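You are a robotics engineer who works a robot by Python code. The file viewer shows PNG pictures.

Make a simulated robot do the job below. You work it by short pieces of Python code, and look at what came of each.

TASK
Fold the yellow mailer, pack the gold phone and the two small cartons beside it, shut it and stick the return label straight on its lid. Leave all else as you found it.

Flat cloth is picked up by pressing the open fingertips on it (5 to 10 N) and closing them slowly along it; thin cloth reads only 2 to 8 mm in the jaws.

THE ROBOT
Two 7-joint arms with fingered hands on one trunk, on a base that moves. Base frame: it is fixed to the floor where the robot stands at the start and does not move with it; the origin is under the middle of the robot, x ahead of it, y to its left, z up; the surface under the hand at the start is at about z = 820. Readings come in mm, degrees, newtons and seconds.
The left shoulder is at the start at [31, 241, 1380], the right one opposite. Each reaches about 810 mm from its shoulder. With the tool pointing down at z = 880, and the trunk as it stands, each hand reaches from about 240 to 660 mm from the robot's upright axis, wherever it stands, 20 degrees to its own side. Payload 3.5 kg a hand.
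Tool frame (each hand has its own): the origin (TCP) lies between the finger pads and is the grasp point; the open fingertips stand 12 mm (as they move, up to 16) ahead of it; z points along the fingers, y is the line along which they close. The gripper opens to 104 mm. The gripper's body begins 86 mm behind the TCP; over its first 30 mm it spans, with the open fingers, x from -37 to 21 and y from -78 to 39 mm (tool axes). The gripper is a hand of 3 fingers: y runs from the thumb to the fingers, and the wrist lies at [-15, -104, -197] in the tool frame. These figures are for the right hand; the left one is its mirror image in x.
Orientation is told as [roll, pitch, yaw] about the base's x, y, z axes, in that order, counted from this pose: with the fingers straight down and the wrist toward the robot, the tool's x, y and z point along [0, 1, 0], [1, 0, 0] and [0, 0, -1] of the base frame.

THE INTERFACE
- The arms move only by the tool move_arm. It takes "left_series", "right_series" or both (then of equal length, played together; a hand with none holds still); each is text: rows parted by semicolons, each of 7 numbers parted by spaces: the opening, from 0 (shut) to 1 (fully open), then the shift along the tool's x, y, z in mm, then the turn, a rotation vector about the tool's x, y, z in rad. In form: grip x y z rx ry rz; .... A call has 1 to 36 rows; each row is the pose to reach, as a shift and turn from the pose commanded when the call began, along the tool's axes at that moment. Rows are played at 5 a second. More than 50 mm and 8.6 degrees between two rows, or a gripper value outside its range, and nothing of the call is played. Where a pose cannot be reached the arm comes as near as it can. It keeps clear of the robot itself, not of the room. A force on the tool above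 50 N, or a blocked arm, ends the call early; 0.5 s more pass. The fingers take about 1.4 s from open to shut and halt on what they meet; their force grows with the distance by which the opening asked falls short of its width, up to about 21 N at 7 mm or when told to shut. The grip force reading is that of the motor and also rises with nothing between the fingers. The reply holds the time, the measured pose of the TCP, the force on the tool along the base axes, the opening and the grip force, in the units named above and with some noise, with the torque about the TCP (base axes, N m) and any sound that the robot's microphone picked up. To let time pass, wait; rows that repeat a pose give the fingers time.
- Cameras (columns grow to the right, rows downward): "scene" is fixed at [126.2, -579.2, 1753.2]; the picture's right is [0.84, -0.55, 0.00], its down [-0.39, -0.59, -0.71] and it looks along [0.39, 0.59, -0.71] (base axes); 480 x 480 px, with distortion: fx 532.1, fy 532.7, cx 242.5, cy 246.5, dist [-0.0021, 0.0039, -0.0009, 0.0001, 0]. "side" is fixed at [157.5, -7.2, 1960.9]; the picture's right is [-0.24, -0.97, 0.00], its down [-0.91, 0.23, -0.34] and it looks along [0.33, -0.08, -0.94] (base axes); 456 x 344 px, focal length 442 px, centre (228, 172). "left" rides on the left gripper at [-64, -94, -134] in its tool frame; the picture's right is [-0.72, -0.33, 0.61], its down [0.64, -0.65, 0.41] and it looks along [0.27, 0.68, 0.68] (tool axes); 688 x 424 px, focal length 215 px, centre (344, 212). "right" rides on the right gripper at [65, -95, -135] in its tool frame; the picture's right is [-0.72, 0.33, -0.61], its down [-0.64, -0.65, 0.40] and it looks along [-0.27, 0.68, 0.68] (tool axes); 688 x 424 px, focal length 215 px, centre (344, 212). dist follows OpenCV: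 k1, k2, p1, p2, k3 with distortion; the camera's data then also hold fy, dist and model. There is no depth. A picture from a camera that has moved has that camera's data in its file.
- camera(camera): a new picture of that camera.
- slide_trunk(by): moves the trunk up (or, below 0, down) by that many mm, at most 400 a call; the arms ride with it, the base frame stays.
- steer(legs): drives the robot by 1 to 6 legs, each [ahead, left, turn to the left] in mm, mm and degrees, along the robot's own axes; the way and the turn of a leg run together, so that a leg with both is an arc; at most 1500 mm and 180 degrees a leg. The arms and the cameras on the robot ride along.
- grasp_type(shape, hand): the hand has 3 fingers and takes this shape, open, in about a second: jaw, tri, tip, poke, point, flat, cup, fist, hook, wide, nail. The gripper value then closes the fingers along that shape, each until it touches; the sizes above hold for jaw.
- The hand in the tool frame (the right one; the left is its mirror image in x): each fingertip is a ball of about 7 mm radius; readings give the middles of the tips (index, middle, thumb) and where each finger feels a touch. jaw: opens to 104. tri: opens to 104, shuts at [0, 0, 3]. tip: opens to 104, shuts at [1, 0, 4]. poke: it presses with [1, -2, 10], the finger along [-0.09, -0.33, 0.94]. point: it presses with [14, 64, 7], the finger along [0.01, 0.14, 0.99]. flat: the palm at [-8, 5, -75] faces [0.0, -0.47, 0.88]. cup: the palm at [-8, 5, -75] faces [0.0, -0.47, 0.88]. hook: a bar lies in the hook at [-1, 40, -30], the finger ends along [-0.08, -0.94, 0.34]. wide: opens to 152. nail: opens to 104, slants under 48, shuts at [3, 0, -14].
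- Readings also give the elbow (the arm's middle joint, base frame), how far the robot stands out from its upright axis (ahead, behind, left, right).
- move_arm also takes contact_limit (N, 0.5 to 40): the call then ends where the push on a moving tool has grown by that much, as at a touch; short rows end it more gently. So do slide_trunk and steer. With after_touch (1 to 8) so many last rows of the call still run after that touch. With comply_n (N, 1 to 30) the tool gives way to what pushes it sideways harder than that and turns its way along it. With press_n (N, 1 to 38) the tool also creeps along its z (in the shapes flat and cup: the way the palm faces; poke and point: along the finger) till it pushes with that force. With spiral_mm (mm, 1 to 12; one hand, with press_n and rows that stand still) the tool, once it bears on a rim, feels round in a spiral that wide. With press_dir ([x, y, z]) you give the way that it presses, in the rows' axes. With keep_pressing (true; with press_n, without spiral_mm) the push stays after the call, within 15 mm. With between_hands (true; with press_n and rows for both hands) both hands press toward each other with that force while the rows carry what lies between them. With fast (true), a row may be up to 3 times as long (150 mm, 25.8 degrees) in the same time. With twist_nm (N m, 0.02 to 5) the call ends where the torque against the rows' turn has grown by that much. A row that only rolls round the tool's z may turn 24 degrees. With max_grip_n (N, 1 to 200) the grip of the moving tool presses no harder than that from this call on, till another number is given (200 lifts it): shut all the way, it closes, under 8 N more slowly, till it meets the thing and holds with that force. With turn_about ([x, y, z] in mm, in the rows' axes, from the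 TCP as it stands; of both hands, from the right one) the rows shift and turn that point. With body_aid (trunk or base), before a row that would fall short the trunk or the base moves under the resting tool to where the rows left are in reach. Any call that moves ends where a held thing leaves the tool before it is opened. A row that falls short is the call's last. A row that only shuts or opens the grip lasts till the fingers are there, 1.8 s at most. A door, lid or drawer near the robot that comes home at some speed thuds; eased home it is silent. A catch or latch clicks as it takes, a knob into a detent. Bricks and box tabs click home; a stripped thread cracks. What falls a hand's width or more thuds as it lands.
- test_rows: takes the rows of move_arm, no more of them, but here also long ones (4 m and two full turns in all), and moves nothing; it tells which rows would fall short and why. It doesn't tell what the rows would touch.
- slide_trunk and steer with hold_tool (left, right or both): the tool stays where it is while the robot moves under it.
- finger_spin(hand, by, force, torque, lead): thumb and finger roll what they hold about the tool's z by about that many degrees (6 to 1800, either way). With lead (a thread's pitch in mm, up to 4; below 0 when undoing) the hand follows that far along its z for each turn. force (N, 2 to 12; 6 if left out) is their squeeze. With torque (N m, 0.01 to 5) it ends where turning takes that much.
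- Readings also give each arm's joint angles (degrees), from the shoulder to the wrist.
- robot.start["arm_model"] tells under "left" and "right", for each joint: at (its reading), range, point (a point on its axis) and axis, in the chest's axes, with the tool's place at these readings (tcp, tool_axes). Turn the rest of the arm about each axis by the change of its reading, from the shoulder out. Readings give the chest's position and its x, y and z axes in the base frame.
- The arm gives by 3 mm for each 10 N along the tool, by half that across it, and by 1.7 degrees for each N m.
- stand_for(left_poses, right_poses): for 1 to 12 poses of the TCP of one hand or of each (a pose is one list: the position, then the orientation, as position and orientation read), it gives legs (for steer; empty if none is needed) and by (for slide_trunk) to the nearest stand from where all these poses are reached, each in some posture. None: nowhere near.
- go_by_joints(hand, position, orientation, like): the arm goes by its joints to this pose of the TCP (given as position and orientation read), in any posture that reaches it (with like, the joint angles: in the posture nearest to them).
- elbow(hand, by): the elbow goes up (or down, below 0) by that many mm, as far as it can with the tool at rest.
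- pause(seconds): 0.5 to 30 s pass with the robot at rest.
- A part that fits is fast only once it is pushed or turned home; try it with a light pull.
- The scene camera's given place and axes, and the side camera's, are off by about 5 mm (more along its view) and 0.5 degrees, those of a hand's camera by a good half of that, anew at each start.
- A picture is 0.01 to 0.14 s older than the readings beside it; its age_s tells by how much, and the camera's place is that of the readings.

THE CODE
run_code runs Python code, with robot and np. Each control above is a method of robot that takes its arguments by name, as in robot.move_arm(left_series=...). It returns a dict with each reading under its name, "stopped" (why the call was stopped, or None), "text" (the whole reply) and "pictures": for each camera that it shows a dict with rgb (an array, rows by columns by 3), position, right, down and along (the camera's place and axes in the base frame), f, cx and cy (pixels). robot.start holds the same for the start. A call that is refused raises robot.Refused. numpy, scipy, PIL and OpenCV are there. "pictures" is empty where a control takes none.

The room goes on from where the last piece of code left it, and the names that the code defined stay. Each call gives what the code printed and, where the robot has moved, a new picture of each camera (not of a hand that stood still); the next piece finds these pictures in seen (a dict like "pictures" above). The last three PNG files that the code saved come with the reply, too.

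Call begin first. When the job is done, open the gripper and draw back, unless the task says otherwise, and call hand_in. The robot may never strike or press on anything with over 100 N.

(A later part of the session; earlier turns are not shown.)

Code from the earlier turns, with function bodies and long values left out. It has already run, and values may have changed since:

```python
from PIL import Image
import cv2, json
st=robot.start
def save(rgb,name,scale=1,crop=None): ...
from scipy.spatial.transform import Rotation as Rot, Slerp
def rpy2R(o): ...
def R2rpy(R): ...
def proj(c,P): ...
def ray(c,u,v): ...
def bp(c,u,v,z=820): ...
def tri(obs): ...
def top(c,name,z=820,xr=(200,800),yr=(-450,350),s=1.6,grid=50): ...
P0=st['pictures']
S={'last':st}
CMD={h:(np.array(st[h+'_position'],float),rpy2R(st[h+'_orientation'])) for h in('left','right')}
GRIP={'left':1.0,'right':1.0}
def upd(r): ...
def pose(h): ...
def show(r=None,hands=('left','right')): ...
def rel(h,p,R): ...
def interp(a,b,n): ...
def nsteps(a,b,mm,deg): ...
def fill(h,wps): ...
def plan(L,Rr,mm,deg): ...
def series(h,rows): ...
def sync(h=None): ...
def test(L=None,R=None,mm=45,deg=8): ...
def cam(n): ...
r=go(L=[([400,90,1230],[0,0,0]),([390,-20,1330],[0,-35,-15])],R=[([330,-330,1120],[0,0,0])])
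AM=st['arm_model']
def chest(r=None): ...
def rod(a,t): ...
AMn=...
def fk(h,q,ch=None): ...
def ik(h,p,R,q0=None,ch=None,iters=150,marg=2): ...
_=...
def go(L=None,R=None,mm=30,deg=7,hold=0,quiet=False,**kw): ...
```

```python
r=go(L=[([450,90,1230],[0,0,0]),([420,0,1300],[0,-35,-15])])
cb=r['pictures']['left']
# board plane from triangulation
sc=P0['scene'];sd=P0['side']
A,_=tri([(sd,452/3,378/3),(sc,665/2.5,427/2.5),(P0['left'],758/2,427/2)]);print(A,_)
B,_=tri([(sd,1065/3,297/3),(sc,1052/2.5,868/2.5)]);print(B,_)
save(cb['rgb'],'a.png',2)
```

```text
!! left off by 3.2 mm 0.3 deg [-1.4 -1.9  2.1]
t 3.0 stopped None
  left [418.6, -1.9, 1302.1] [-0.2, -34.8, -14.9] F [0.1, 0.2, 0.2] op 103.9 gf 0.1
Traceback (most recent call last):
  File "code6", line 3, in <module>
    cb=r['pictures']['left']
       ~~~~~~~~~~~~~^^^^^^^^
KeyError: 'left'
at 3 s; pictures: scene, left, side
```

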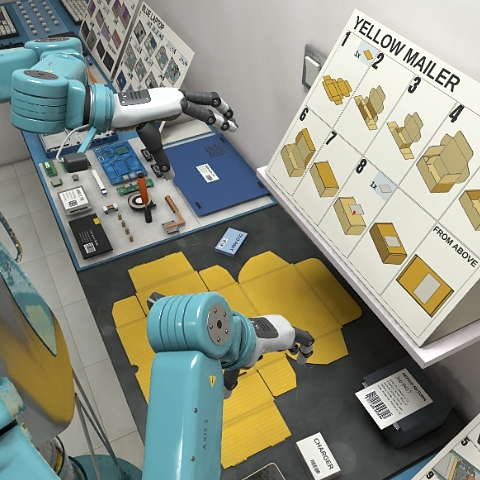

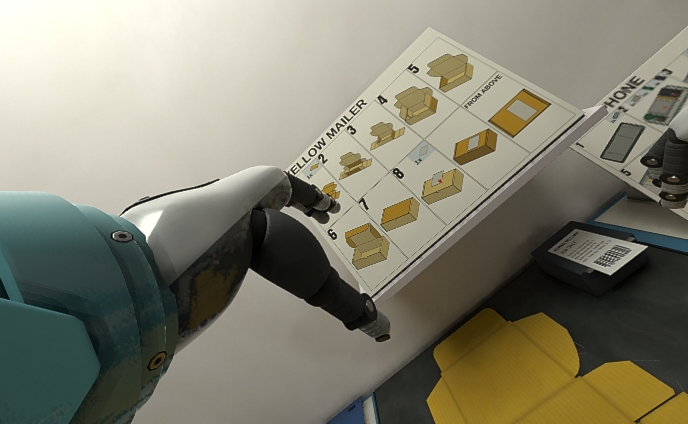

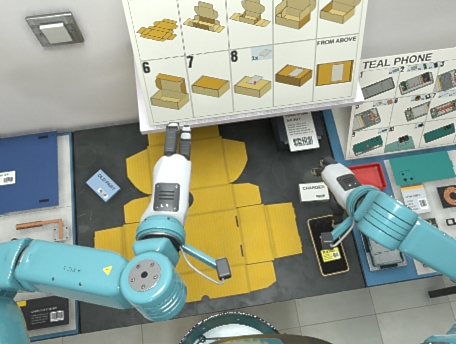

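```python
cb=seen['left'];sc=P0['scene'];sd=P0['side']
A,e=tri([(sd,452/3,378/3),(sc,665/2.5,427/2.5),(P0['left'],758/2,427/2),(cb,372,294)]);print(A,e)
B,e=tri([(sd,1065/3,297/3),(sc,1052/2.5,868/2.5),(cb,584,110)]);print(B,e)
C,e=tri([(sc,888/2.5,22/2.5),(cb,275,180)]);print(C,e)
D,e=tri([(cb,429,27),(P0['right'],688,14)]);print(D,e)
def rect(c,O,U,V,ur,vr,s,name=None):
    us=np.arange(ur[0],ur[1],1/s);vs=np.arange(vr[1],vr[0],-1/s)
    Vv,Uu=np.meshgrid(vs,us,indexing='ij')
    uv=proj(c,O+Uu[...,None]*U+Vv[...,None]*V).astype(np.float32)
    im=cv2.remap(c['rgb'],uv[...,0]-0.5,uv[...,1]-0.5,cv2.INTER_CUBIC)
    if name: Image.fromarray(im).save(name)
    return im
U=(B-A)/np.linalg.norm(B-A);V=C-A;V-=U*(V@U);V/=np.linalg.norm(V);print(U*100,V*100)
rect(sc,A,U,V,(-10,450),(-10,310),3,'a.png');rect(P0['right'],A,U,V,(200,450),(-10,310),3,'b.png');rect(cb,A,U,V,(-10,450),(-10,310),3,'c.png')
```

```text
[ 574.7   44.1 1172.6] [5.877151532678381, 8.996117848014862, 6.010261338457387, 3.6627159235289333]
[ 536.6 -369.4 1170.2] [6.6577786583354275, 3.7943242526495227, 4.373284532519737]
[ 740.2   40.3 1430.1] [2.6436903743215363, 2.6436903743214337]
[ 729.2 -410.8 1429.2] [5.453974069644332, 5.453974069644172]
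[ -9.2 -99.6  -0.6] [53.7 -5.5 84.2]
at 3 s; pictures: a.png, b.png, c.png
```

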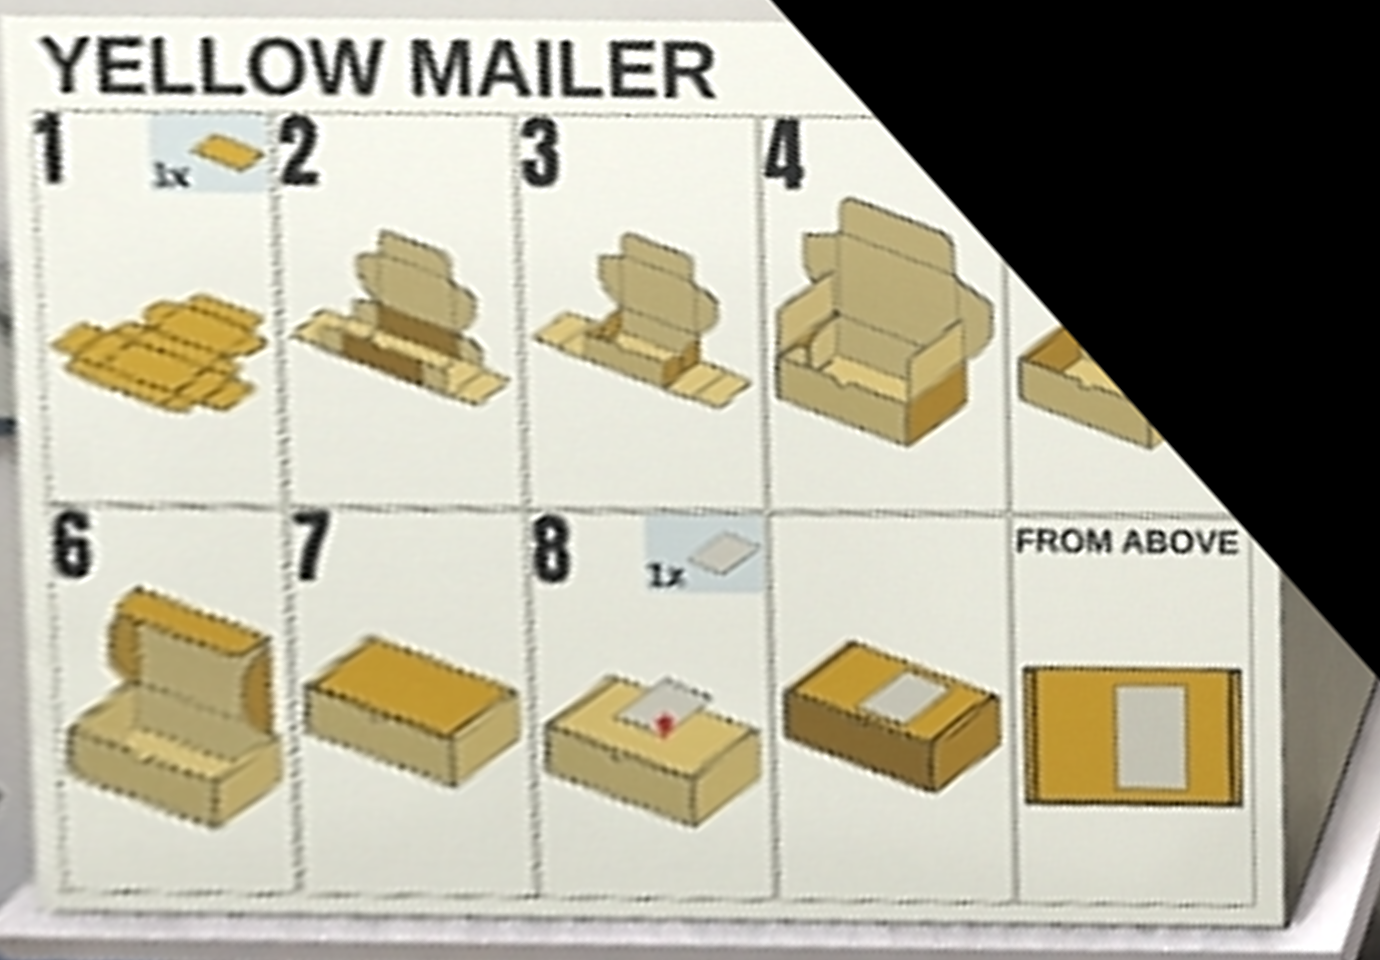

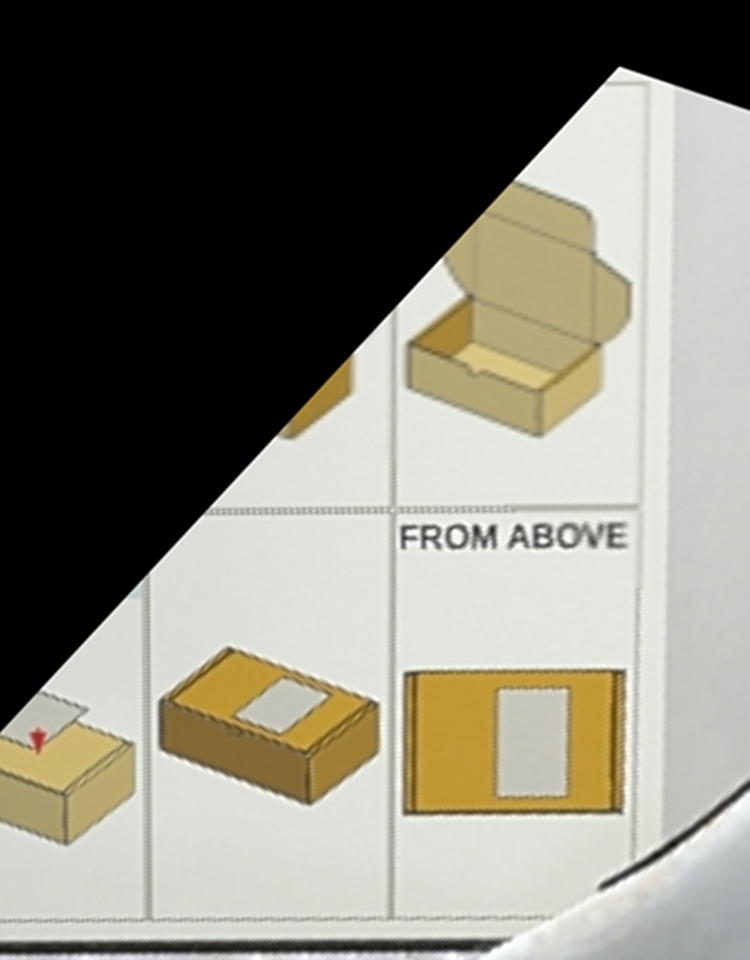

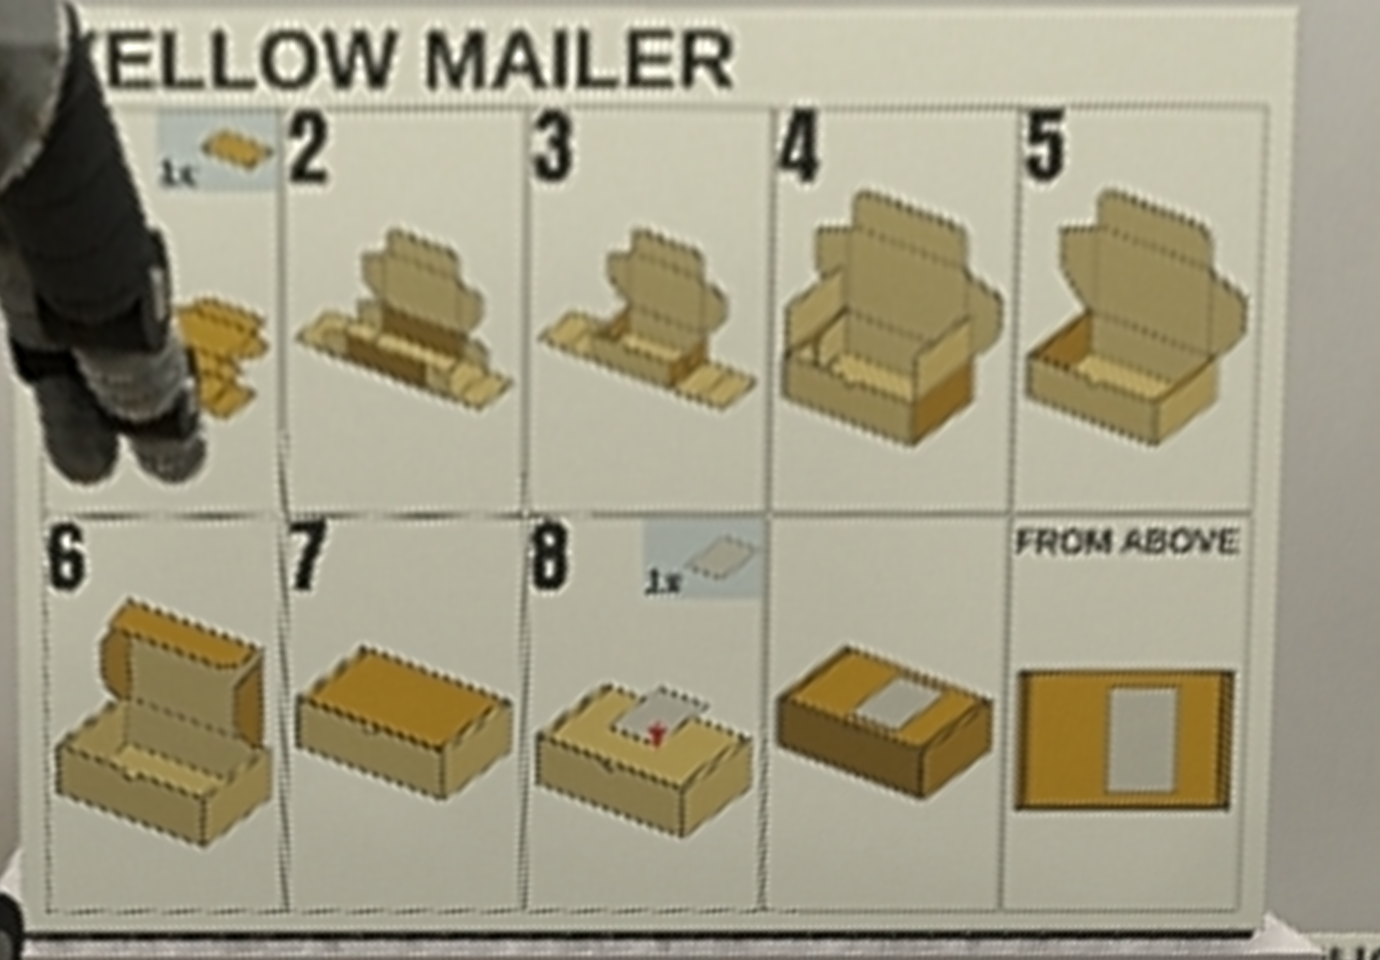

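```python
sync()
r=go(L=[([420,100,1200],[0,-20,-15]),([400,170,1000],[0,0,-20])])
r=go(R=[([380,-240,1090],[0,0,5]),([380,-170,1000],[0,0,20])])
print(r['text'])
cl=cam('left');cr=cam('right')
top(cl,'a.png',xr=(200,780),yr=(-300,320),s=2,grid=0);top(cr,'b.png',xr=(200,780),yr=(-300,320),s=2,grid=0)
```

```text
t 6.1 stopped None
  left [400.2, 169.8, 999.1] [0.0, -0.2, -19.9] F [0.6, 0.5, 0.4] op 103.9 gf 0.0
  !! right off by 3.3 mm 0.1 deg [ 1.5 -0.7 -2.8]
t 7.8 stopped None
  right [381.5, -170.7, 997.2] [0.0, 0.1, 20.0] F [-0.5, 0.4, 0.1] op 103.4 gf 0.0
time_s: 7.8
left_position: [400.2, 170.0, 999.4]
left_orientation: [0.0, -0.2, -19.9]
left_contact_force: [0.4, 0.4, -0.3]
left_ft_torque: [0.01, -0.01, 0.02]
left_opening: 103.9
left_finger_force: 0.0
left_shape: jaw
left_fingertips: [[-5.7, 57.8, 3.0], [10.6, 59.5, 3.9], [0.2, -59.1, 2.3]]
left_joint angles: [53.0, 53.9, -83.7, 122.3, 24.6, -59.3, 61.4]
left_elbow: [188.3, 466.3, 1253.7]
right_position: [381.5, -170.7, 997.2]
right_orientation: [0.0, 0.1, 20.0]
right_contact_force: [-0.5, 0.4, 0.1]
right_ft_torque: [0.05, -0.02, -0.02]
right_opening: 103.4
right_finger_force: 0.0
right_shape: jaw
right_fingertips: [[6.1, 57.5, 2.8], [-10.8, 58.5, 4.2], [0.8, -59.1, 1.9]]
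right_joint angles: [12.7, 40.0, -36.5, 125.7, 21.5, -72.9, 30.8]
right_elbow: [97.6, -421.3, 1144.4]
right joints allow a turn about the tool's z of: [80.0, -220.0]
trunk travel left (down, up): [-475.0, 279.0]
robot x, y, heading: [-0.4, -2.1, -0.1]
stands out: [478.0, 240.0, 531.0, 496.0]
chest position: [11.6, 0.2, 1379.0]
chest axes: [[0.9995, 0.0, -0.0308], [0.0, 1.0, 0.0], [0.0308, 0.0, 0.9995]]
at 8 s; pictures: scene, right, left, side, a.png, b.png
```

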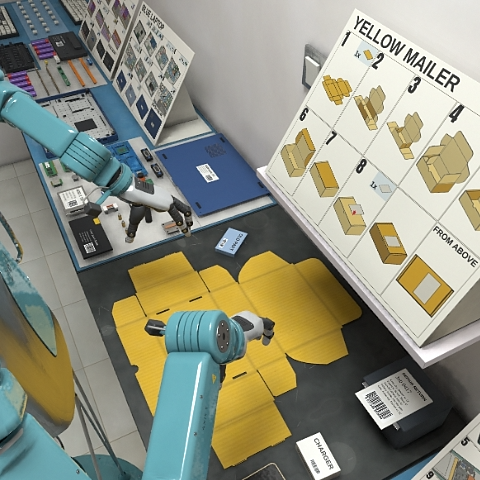

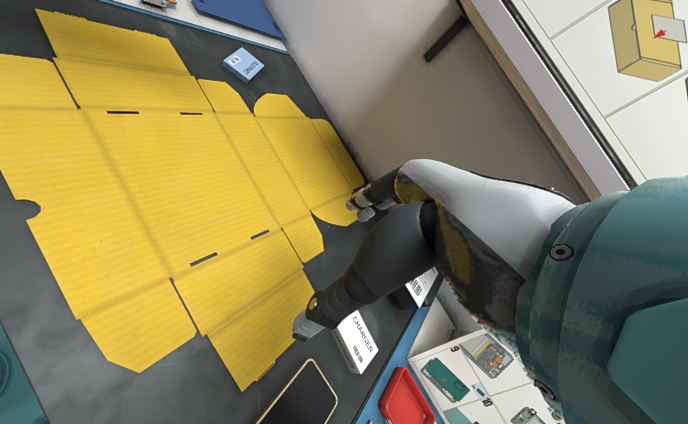

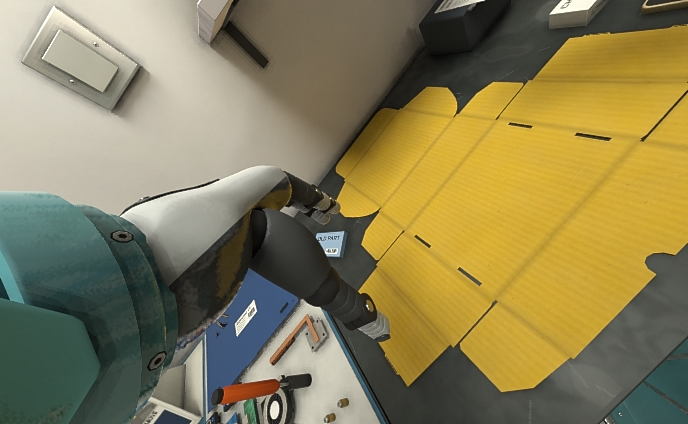

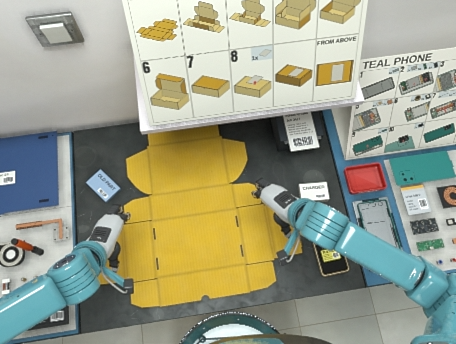

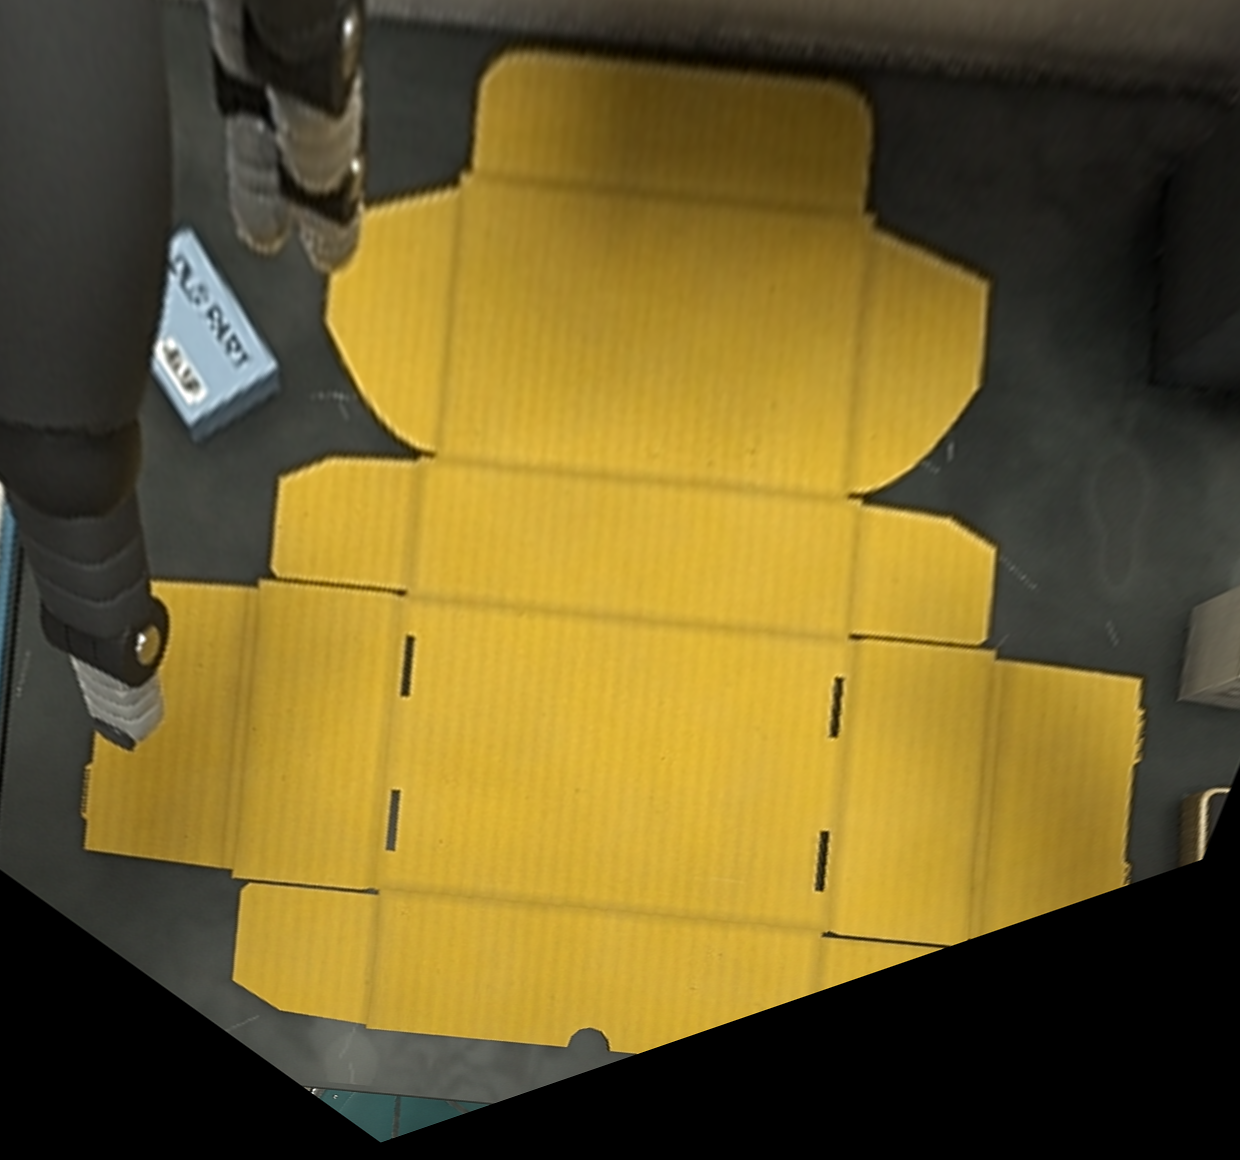

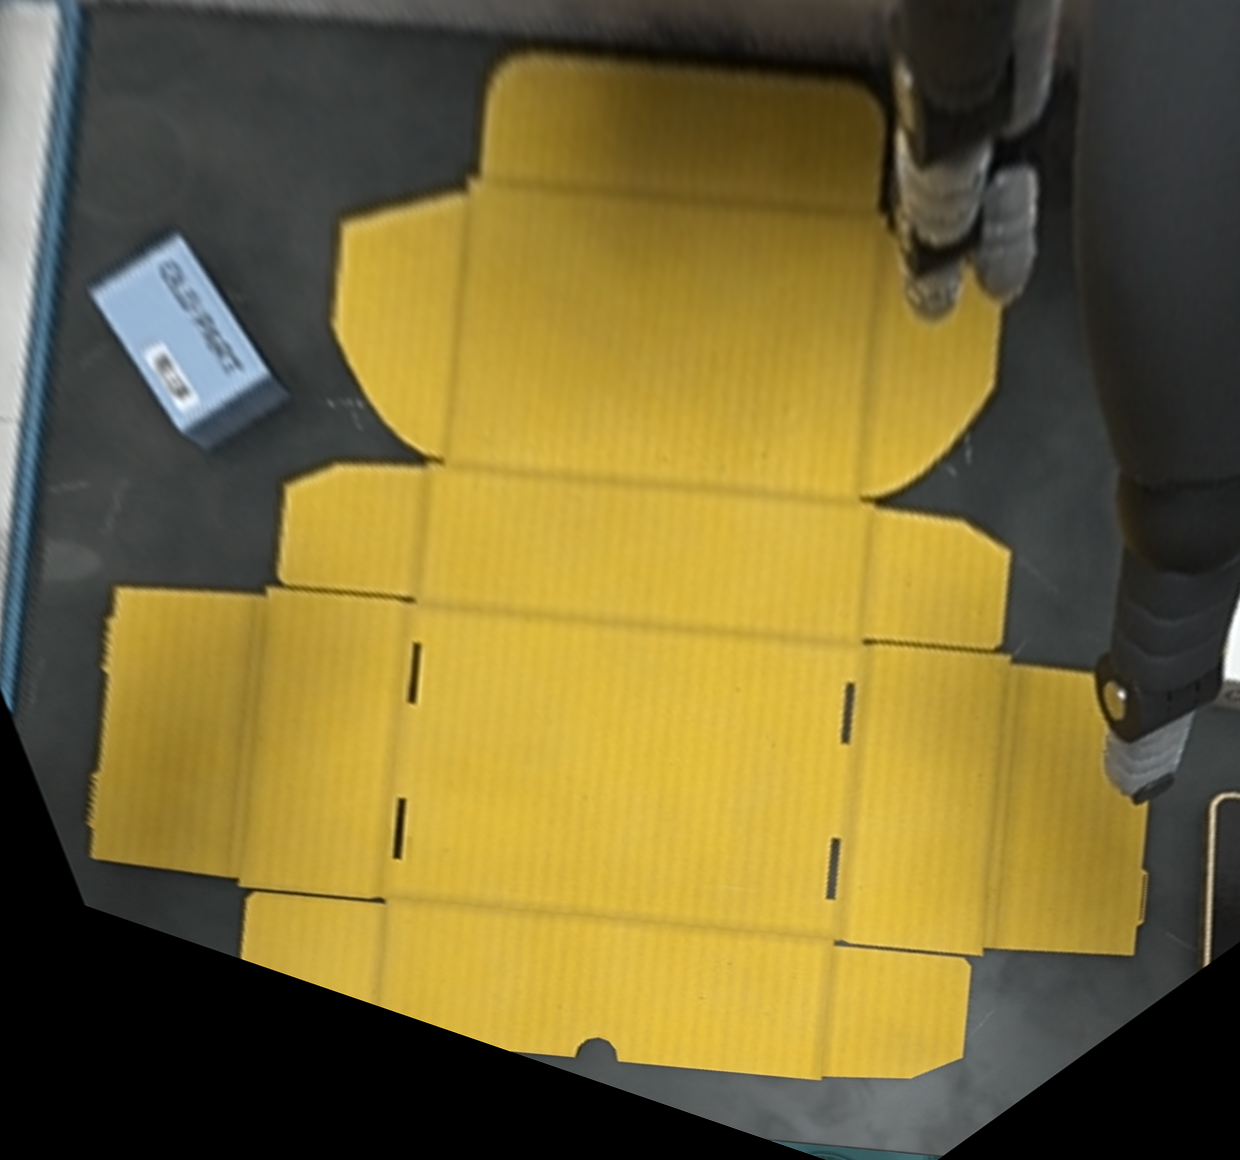

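```python
VIEWS=[]
def grab(h):
    c=cam(h);r=S['last'];c=dict(c);c['name']=h
    return c
def addview(h):
    r=robot.camera(camera=h);c=dict(r['pictures'][h]);c['name']=h
    if h+'_position' in r: c['tp']=np.array(r[h+'_position']);c['tR']=rpy2R(r[h+'_orientation'])
    VIEWS.append(c);return r
r=addview('left');print(r.keys());addview('right');addview('side');addview('scene')
go(R=[([400,-260,1000],[0,0,20])],quiet=True)
for p,o in [([420,100,950],[0,0,-20]),([450,120,930],[0,10,-60]),([400,60,920],[0,0,0]),([430,160,960],[0,15,-35]),([380,170,900],[0,-10,-45]),([450,200,1000],[0,10,-10])]:
    r=go(L=[(p,o)],hold=2,quiet=True);addview('left')
go(L=[([400,250,1020],[0,0,-20])],quiet=True)
for p,o in [([420,-100,950],[0,0,20]),([450,-120,930],[0,10,60]),([400,-60,920],[0,0,0]),([430,-160,960],[0,15,35]),([380,-170,900],[0,-10,45]),([430,-200,1000],[0,10,10])]:
    r=go(R=[(p,o)],hold=2,quiet=True);addview('right')
go(R=[([400,-270,1020],[0,0,20])],quiet=True)
addview('side');addview('scene')
ims=[cv2.resize(v['rgb'],(344,212)) for v in VIEWS if v['name'] in('left','right')]
ims+= [ims[0]*0]*(16-len(ims))
Image.fromarray(np.vstack([np.hstack(ims[i:i+4]) for i in range(0,16,4)])).save('a.png')
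```

```text
dict_keys(['stopped', 'text', 'taken', 'pictures'])
  !! right off by 3.0 mm 0.1 deg [ 2.8  0.  -1.2]
  !! left off by 3.2 mm 0.1 deg [ 1.8  2.6 -0.5]
at 33 s; pictures: scene, right, left, side, a.png
```

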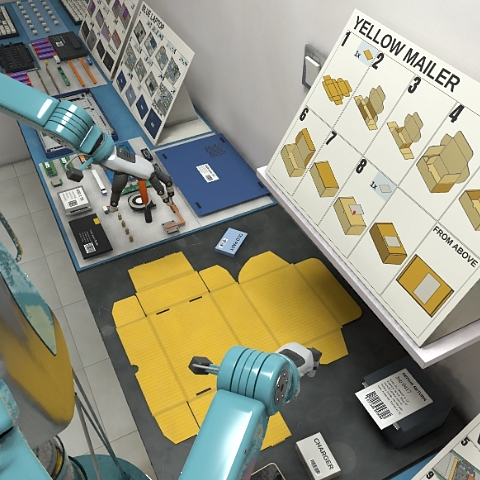

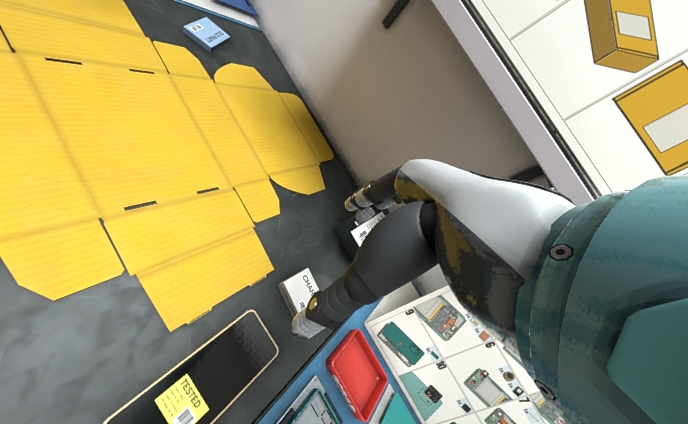

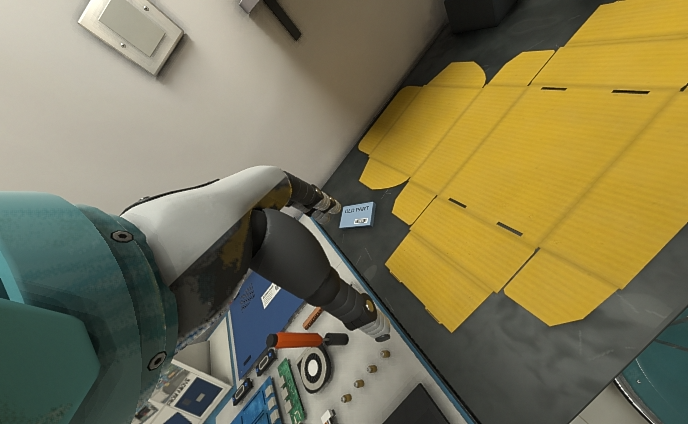

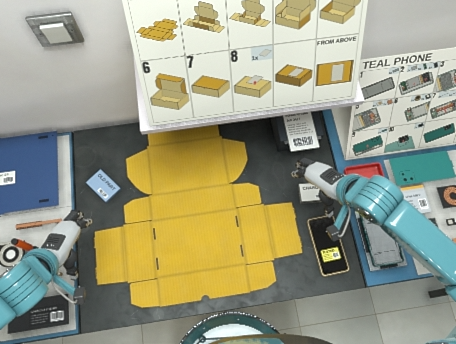

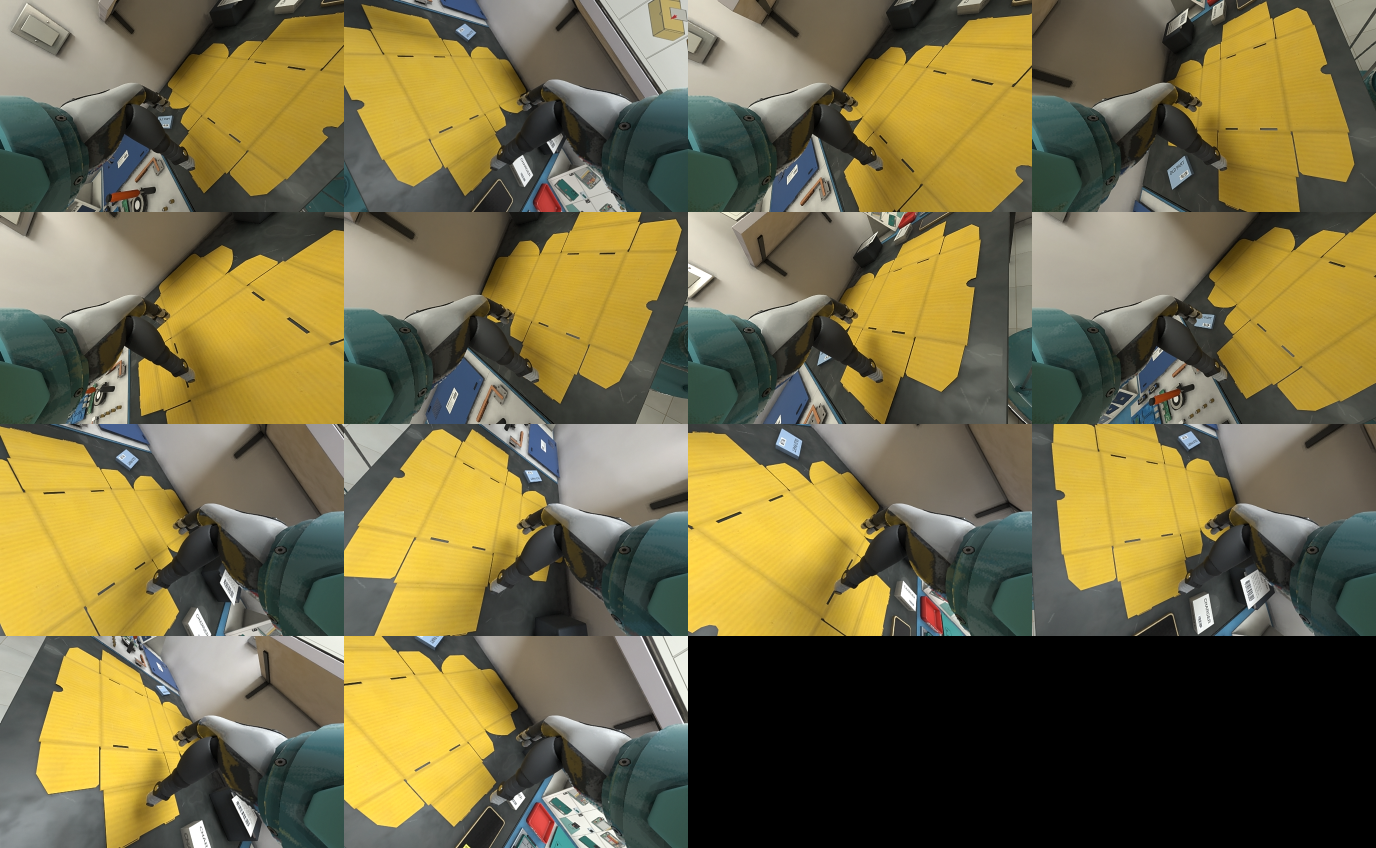

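```python
from scipy.optimize import least_squares
CAL={n:np.zeros(6) for n in('left','right','side','scene')}
def fix(c,name=None,cal=None):
    name=name or c['name'];x=(cal or CAL)[name]
    c=dict(c)
    if 'raw' not in c: c['raw']=(c['position'],c['right'],c['down'],c['along'])
    p,a,b,d=c['raw'];M=np.array([a,b,d]).T
    u,_,vt=np.linalg.svd(M);M=u@vt
    M2=M@Rot.from_rotvec(np.radians(x[3:])).as_matrix()
    c['position']=p+M@x[:3];c['right'],c['down'],c['along']=M2.T;c['name']=name
    return c
def yel(im):
    im=im.astype(np.float32);return np.clip((im[...,0]+im[...,1])/2-im[...,2],0,200)
fp=[(413,673),(399,828),(847,712),(832,868),(597,1048),(115,588),(92,857),(240,886),(268,588),(1010,657),(982,955),(1135,955),(342,217),(445,460),(862,498),(1010,550),(285,487),(413,600),(385,900),(863,642),(836,941),(963,1057),(822,1079),(470,180),(885,215)]
FP=np.array([[780-v/2,320-u/2] for u,v in fp])
def patch(c,xy,z,half,s=2):
    g=np.arange(half,-half-1e-6,-1/s);X,Y=np.meshgrid(xy[0]+g,xy[1]+g,indexing='ij')
    uv=proj(c,np.stack([X,Y,np.full_like(X,z)],-1)).astype(np.float32)
    H,W=c['rgb'].shape[:2]
    if uv[...,0].min()<1 or uv[...,1].min()<1 or uv[...,0].max()>W-1 or uv[...,1].max()>H-1: return None
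    return cv2.remap(yel(c['rgb']),uv[...,0]-0.5,uv[...,1]-0.5,cv2.INTER_LINEAR)
ZB=821.
ref=fix(VIEWS[1]);OBS=[]
for j,xy in enumerate(FP):
    hf=19 if j<4 else 12
    T=patch(ref,xy,820,hf)
    if T is None: continue
    T=cv2.GaussianBlur(T,(0,0),1.5)
    for i,v in enumerate(VIEWS):
        c=fix(v);I=patch(c,xy,820,hf+12)
        if I is None: continue
        m=cv2.matchTemplate(cv2.GaussianBlur(I,(0,0),1.0),T,cv2.TM_CCOEFF_NORMED);_,mx,_,(a,b)=cv2.minMaxLoc(m)
        if mx<0.93 or a in(0,m.shape[1]-1) or b in (0,m.shape[0]-1): continue
        da=0.5*(m[b,a-1]-m[b,a+1])/(m[b,a-1]-2*mx+m[b,a+1]);db=0.5*(m[b-1,a]-m[b+1,a])/(m[b-1,a]-2*mx+m[b+1,a])
        q=np.array([xy[0]-(b+db-24)/2,xy[1]-(a+da-24)/2,820])
        OBS.append((i,j,proj(c,q)))
print(len(OBS),[sum(o[0]==i for o in OBS) for i in range(len(VIEWS))])
names=['left','right','side','scene']
def unpack(x): return {n:x[6*k:6*k+6] for k,n in enumerate(names)},x[24],x[25:].reshape(-1,2)
def res(x):
    cal,z,P=unpack(x);cs=[fix(v,cal=cal) for v in VIEWS]
    r=[(proj(cs[i],np.r_[P[j],z])-uv)/0.5 for i,j,uv in OBS]
    pr=np.r_[x[:12]/np.tile([3,3,3,.3,.3,.3],2),x[12:24]/np.tile([5,5,8,.5,.5,.5],2),(z-821)/3,(P-FP).ravel()/30]
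    return np.r_[np.concatenate(r),pr]
sol=least_squares(res,np.r_[np.zeros(24),821,FP.ravel()],loss='soft_l1')
cal,z,FPo=unpack(sol.x)
np.set_printoptions(precision=2)
print(cal,z);rr=res(sol.x)[:2*len(OBS)]*0.5;print('rms',np.sqrt((rr**2).mean()),np.median(abs(rr)));print(FPo)
```

```text
260 [17, 21, 16, 6, 14, 15, 8, 16, 15, 16, 14, 16, 8, 19, 18, 17, 21, 3]
{'left': array([ 5.  , -1.35, -8.3 , -0.04, -0.2 , -0.29]), 'right': array([-2.06,  5.62, -1.42,  0.43,  0.07, -0.07]), 'side': array([ 3.54,  0.34, -0.18,  0.07,  0.15, -0.22]), 'scene': array([-1.14,  2.24, -2.38, -0.41, -0.4 , -0.73])} 819.9317037810132
rms 0.7039451808828909 0.2805878480573796
[[ 442.06  112.99]
 [ 363.92  119.42]
 [ 422.94 -105.1 ]
 [ 344.67  -97.85]
 [ 256.     21.5 ]
 [ 484.11  263.46]
 [ 351.5   274.  ]
 [ 334.31  198.95]
 [ 484.54  186.44]
 [ 450.45 -186.3 ]
 [ 301.5  -173.18]
 [ 302.02 -249.91]
 [ 671.83  150.18]
 [ 549.82   98.02]
 [ 530.26 -111.83]
 [ 504.09 -186.24]
 [ 535.18  178.27]
 [ 478.76  113.43]
 [ 327.87  126.27]
 [ 458.1  -113.07]
 [ 308.14  -99.94]
 [ 250.85 -163.58]
 [ 238.97  -94.04]
 [ 690.78   85.8 ]
 [ 672.65 -124.94]]
at 33 s; pictures: none, as the robot has not moved
```

```python
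for i in range(len(VIEWS)):
    e=np.array([rr[2*k:2*k+2] for k,o in enumerate(OBS) if o[0]==i]);print(i,VIEWS[i]['name'],np.round(e.mean(0),2),np.round(np.median(abs(e)),2))
out=[]
for h in('left','right'):
    c=cam(h);p,R=pose(h);tips=np.array(S['last'][h+'_fingertips'])@R.T+p
    im=cv2.resize(c['rgb'],None,fx=4,fy=4,interpolation=cv2.INTER_CUBIC)
    for cc,col in((fix(c,h),(255,0,0)),(fix(c,h,cal),(0,255,0))):
        for t in tips:
            u=proj(cc,t)*4;rad=7*cc['f']/((t-cc['position'])@cc['along'])*4
            cv2.circle(im,(int(u[0]),int(u[1])),int(rad),col,1)
    out.append(im[600:1450,1050:1650])
Image.fromarray(np.hstack(out)).save('a.png')
```

```text
0 left [-0.34  0.13] 0.21
1 right [ 1.3  -1.01] 1.14
2 side [-0.2   0.17] 0.09
3 scene [-0.05  0.01] 0.12
4 left [-0.04 -0.01] 0.09
5 left [0.46 0.22] 0.38
6 left [-0.14 -0.08] 0.15
7 left [-0.3  -0.66] 0.48
8 left [0.3 0.1] 0.22
9 left [-0.07  0.68] 0.44
10 right [0.28 0.07] 0.19
11 right [-0.18  0.51] 0.37
12 right [0.49 0.42] 0.44
13 right [-0.3  -1.05] 0.63
14 right [0.1  0.43] 0.32
15 right [-0.85  0.24] 0.51
16 side [0.02 0.01] 0.07
17 scene [ 0.08 -0.01] 0.12
at 33 s; pictures: a.png
```

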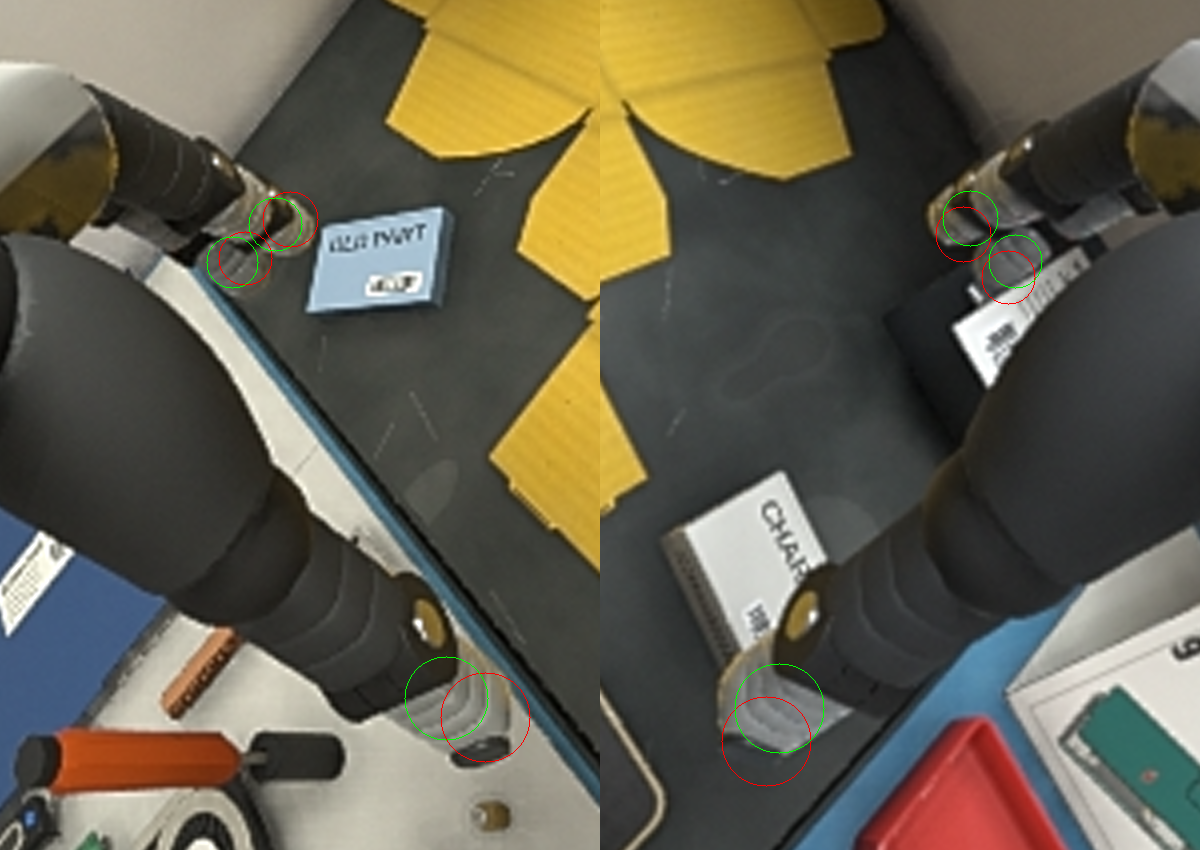

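```python
TIPOBS={}
for h,uvs in(('left',[(334,206.2),(322.8,216.3),(380.5,329.5)]),('right',[(352.5,205),(365,215.5),(304.5,328)])):
    c=fix(cam(h),h);p,R=pose(h);TIPOBS[h]=(c,np.array(S['last'][h+'_fingertips'])@R.T+p,np.array(uvs))
nv=len(VIEWS);nP=len(FP)
oi=np.array([o[0] for o in OBS]);oj=np.array([o[1] for o in OBS]);ouv=np.array([o[2] for o in OBS])
def res2(x):
    cal,z,P=unpack(x[:25+2*nP]);N=x[25+2*nP:].reshape(nv,6);r=[]
    for i,v in enumerate(VIEWS):
        c=fix(v,cal={v['name']:cal[v['name']]+(N[i] if v['name'] in('left','right') else 0)})
        k=oi==i;r.append(((proj(c,np.c_[P[oj[k]],np.full(k.sum(),z)])-ouv[k])/0.2).ravel())
    for h,(c,t,uv) in TIPOBS.items(): r.append(((proj(fix(c,h,cal),t)-uv)/0.8).ravel())
    pr=np.r_[x[:12]/np.tile([3,3,3,.3,.3,.3],2),x[12:24]/np.tile([5,5,8,.5,.5,.5],2),(z-821)/3,(P-FP).ravel()/30,(N/[1,1,1,.12,.12,.12]).ravel()]
    return np.r_[np.concatenate(r),pr]
sol2=least_squares(res2,np.r_[sol.x,np.zeros(6*nv)],loss='soft_l1',f_scale=2)
cal,ZB,FPo=unpack(sol2.x[:25+2*nP]);print(cal,ZB);print(sol2.x[25+2*nP:].reshape(nv,6));print(np.median(abs(res2(sol2.x)[:520]))*.2)
CAL.update(cal)
ctr=FPo[:4].mean(0);d=(FPo[0]+FPo[1]-FPo[2]-FPo[3]);th=np.arctan2(-d[0],d[1]);print(ctr,np.degrees(th))
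def frame(c,thdeg,z=0):
    t=np.radians(thdeg);return np.array([c[0],c[1],z]),np.array([[np.cos(t),-np.sin(t),0],[np.sin(t),np.cos(t),0],[0,0,1]])
BO,BR=frame(ctr,np.degrees(th))
def boxview(c,z,ar,br,s,name=None,grid=20,O=None,Rb=None):
    O=BO if O is None else O;Rb=BR if Rb is None else Rb
    im=np.ascontiguousarray(rect(c,O+[0,0,z],-Rb[:,1],Rb[:,0],(-br[1],-br[0]),ar,s))
    if grid:
        ov=im.copy()
        for x in range(int(np.ceil(ar[0]/grid))*grid,ar[1]+1,grid):
            r=int(round((ar[1]-x)*s));cv2.line(ov,(0,r),(im.shape[1],r),(0,255,255),1)
            for q in(im,ov):cv2.putText(q,str(x),(2,r-2),0,0.4,(255,0,0),1)
        for y in range(int(np.ceil(br[0]/grid))*grid,br[1]+1,grid):
            k=int(round((br[1]-y)*s));cv2.line(ov,(k,0),(k,im.shape[0]),(0,255,255),1)
            for q in(im,ov):cv2.putText(q,str(y),(k+2,12),0,0.4,(255,0,0),1)
        im=cv2.addWeighted(im,0.75,ov,0.25,0)
    if name: Image.fromarray(im).save(name)
    return im
boxview(fix(VIEWS[11]),ZB,(-160,200),(-290,20),4,'a.png',10);boxview(fix(VIEWS[1]),ZB,(-160,380),(-290,290),2.2,'b.png');
```

```text
{'left': array([ 1.66, -1.71, -5.89,  0.19,  0.  , -0.07]), 'right': array([-0.22,  3.3 , -1.21, -0.03,  0.12,  0.06]), 'side': array([ 1.5 , -0.28,  0.35,  0.12,  0.28,  0.15]), 'scene': array([-0.34,  1.26, -4.31, -0.38, -0.29, -0.41])} 820.3508308081995
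[[-0.12 -0.4   0.07  0.01  0.06 -0.05]
 [ 1.18 -1.67  0.2   0.09  0.05  0.11]
 [-0.    0.    0.    0.   -0.    0.  ]
 [-0.   -0.   -0.    0.   -0.   -0.  ]
 [ 1.29 -0.51 -0.36 -0.03 -0.06 -0.01]
 [ 0.24  1.64 -0.32 -0.02  0.08  0.01]
 [ 1.11 -0.61 -0.23  0.07  0.06 -0.  ]
 [-0.04 -0.75 -0.47  0.02 -0.1   0.08]
 [ 0.34  1.19  0.15 -0.04  0.08 -0.1 ]
 [ 0.2  -0.05 -1.18  0.03 -0.02  0.05]
 [ 0.06 -0.29  0.64  0.05  0.03  0.04]
 [-0.59  0.66  0.18 -0.11  0.07 -0.03]
 [ 0.25 -0.34  0.49  0.02  0.    0.03]
 [-0.28 -1.38 -0.16  0.09 -0.03  0.  ]
 [ 0.19 -0.12 -0.97 -0.11  0.   -0.11]
 [-1.11 -0.09  0.5   0.1  -0.11 -0.02]
 [ 0.    0.    0.    0.    0.    0.  ]
 [ 0.    0.    0.    0.    0.    0.  ]]
0.06069755615260419
[395.86   7.41] -5.378013057666346
at 33 s; pictures: a.png, b.png
```

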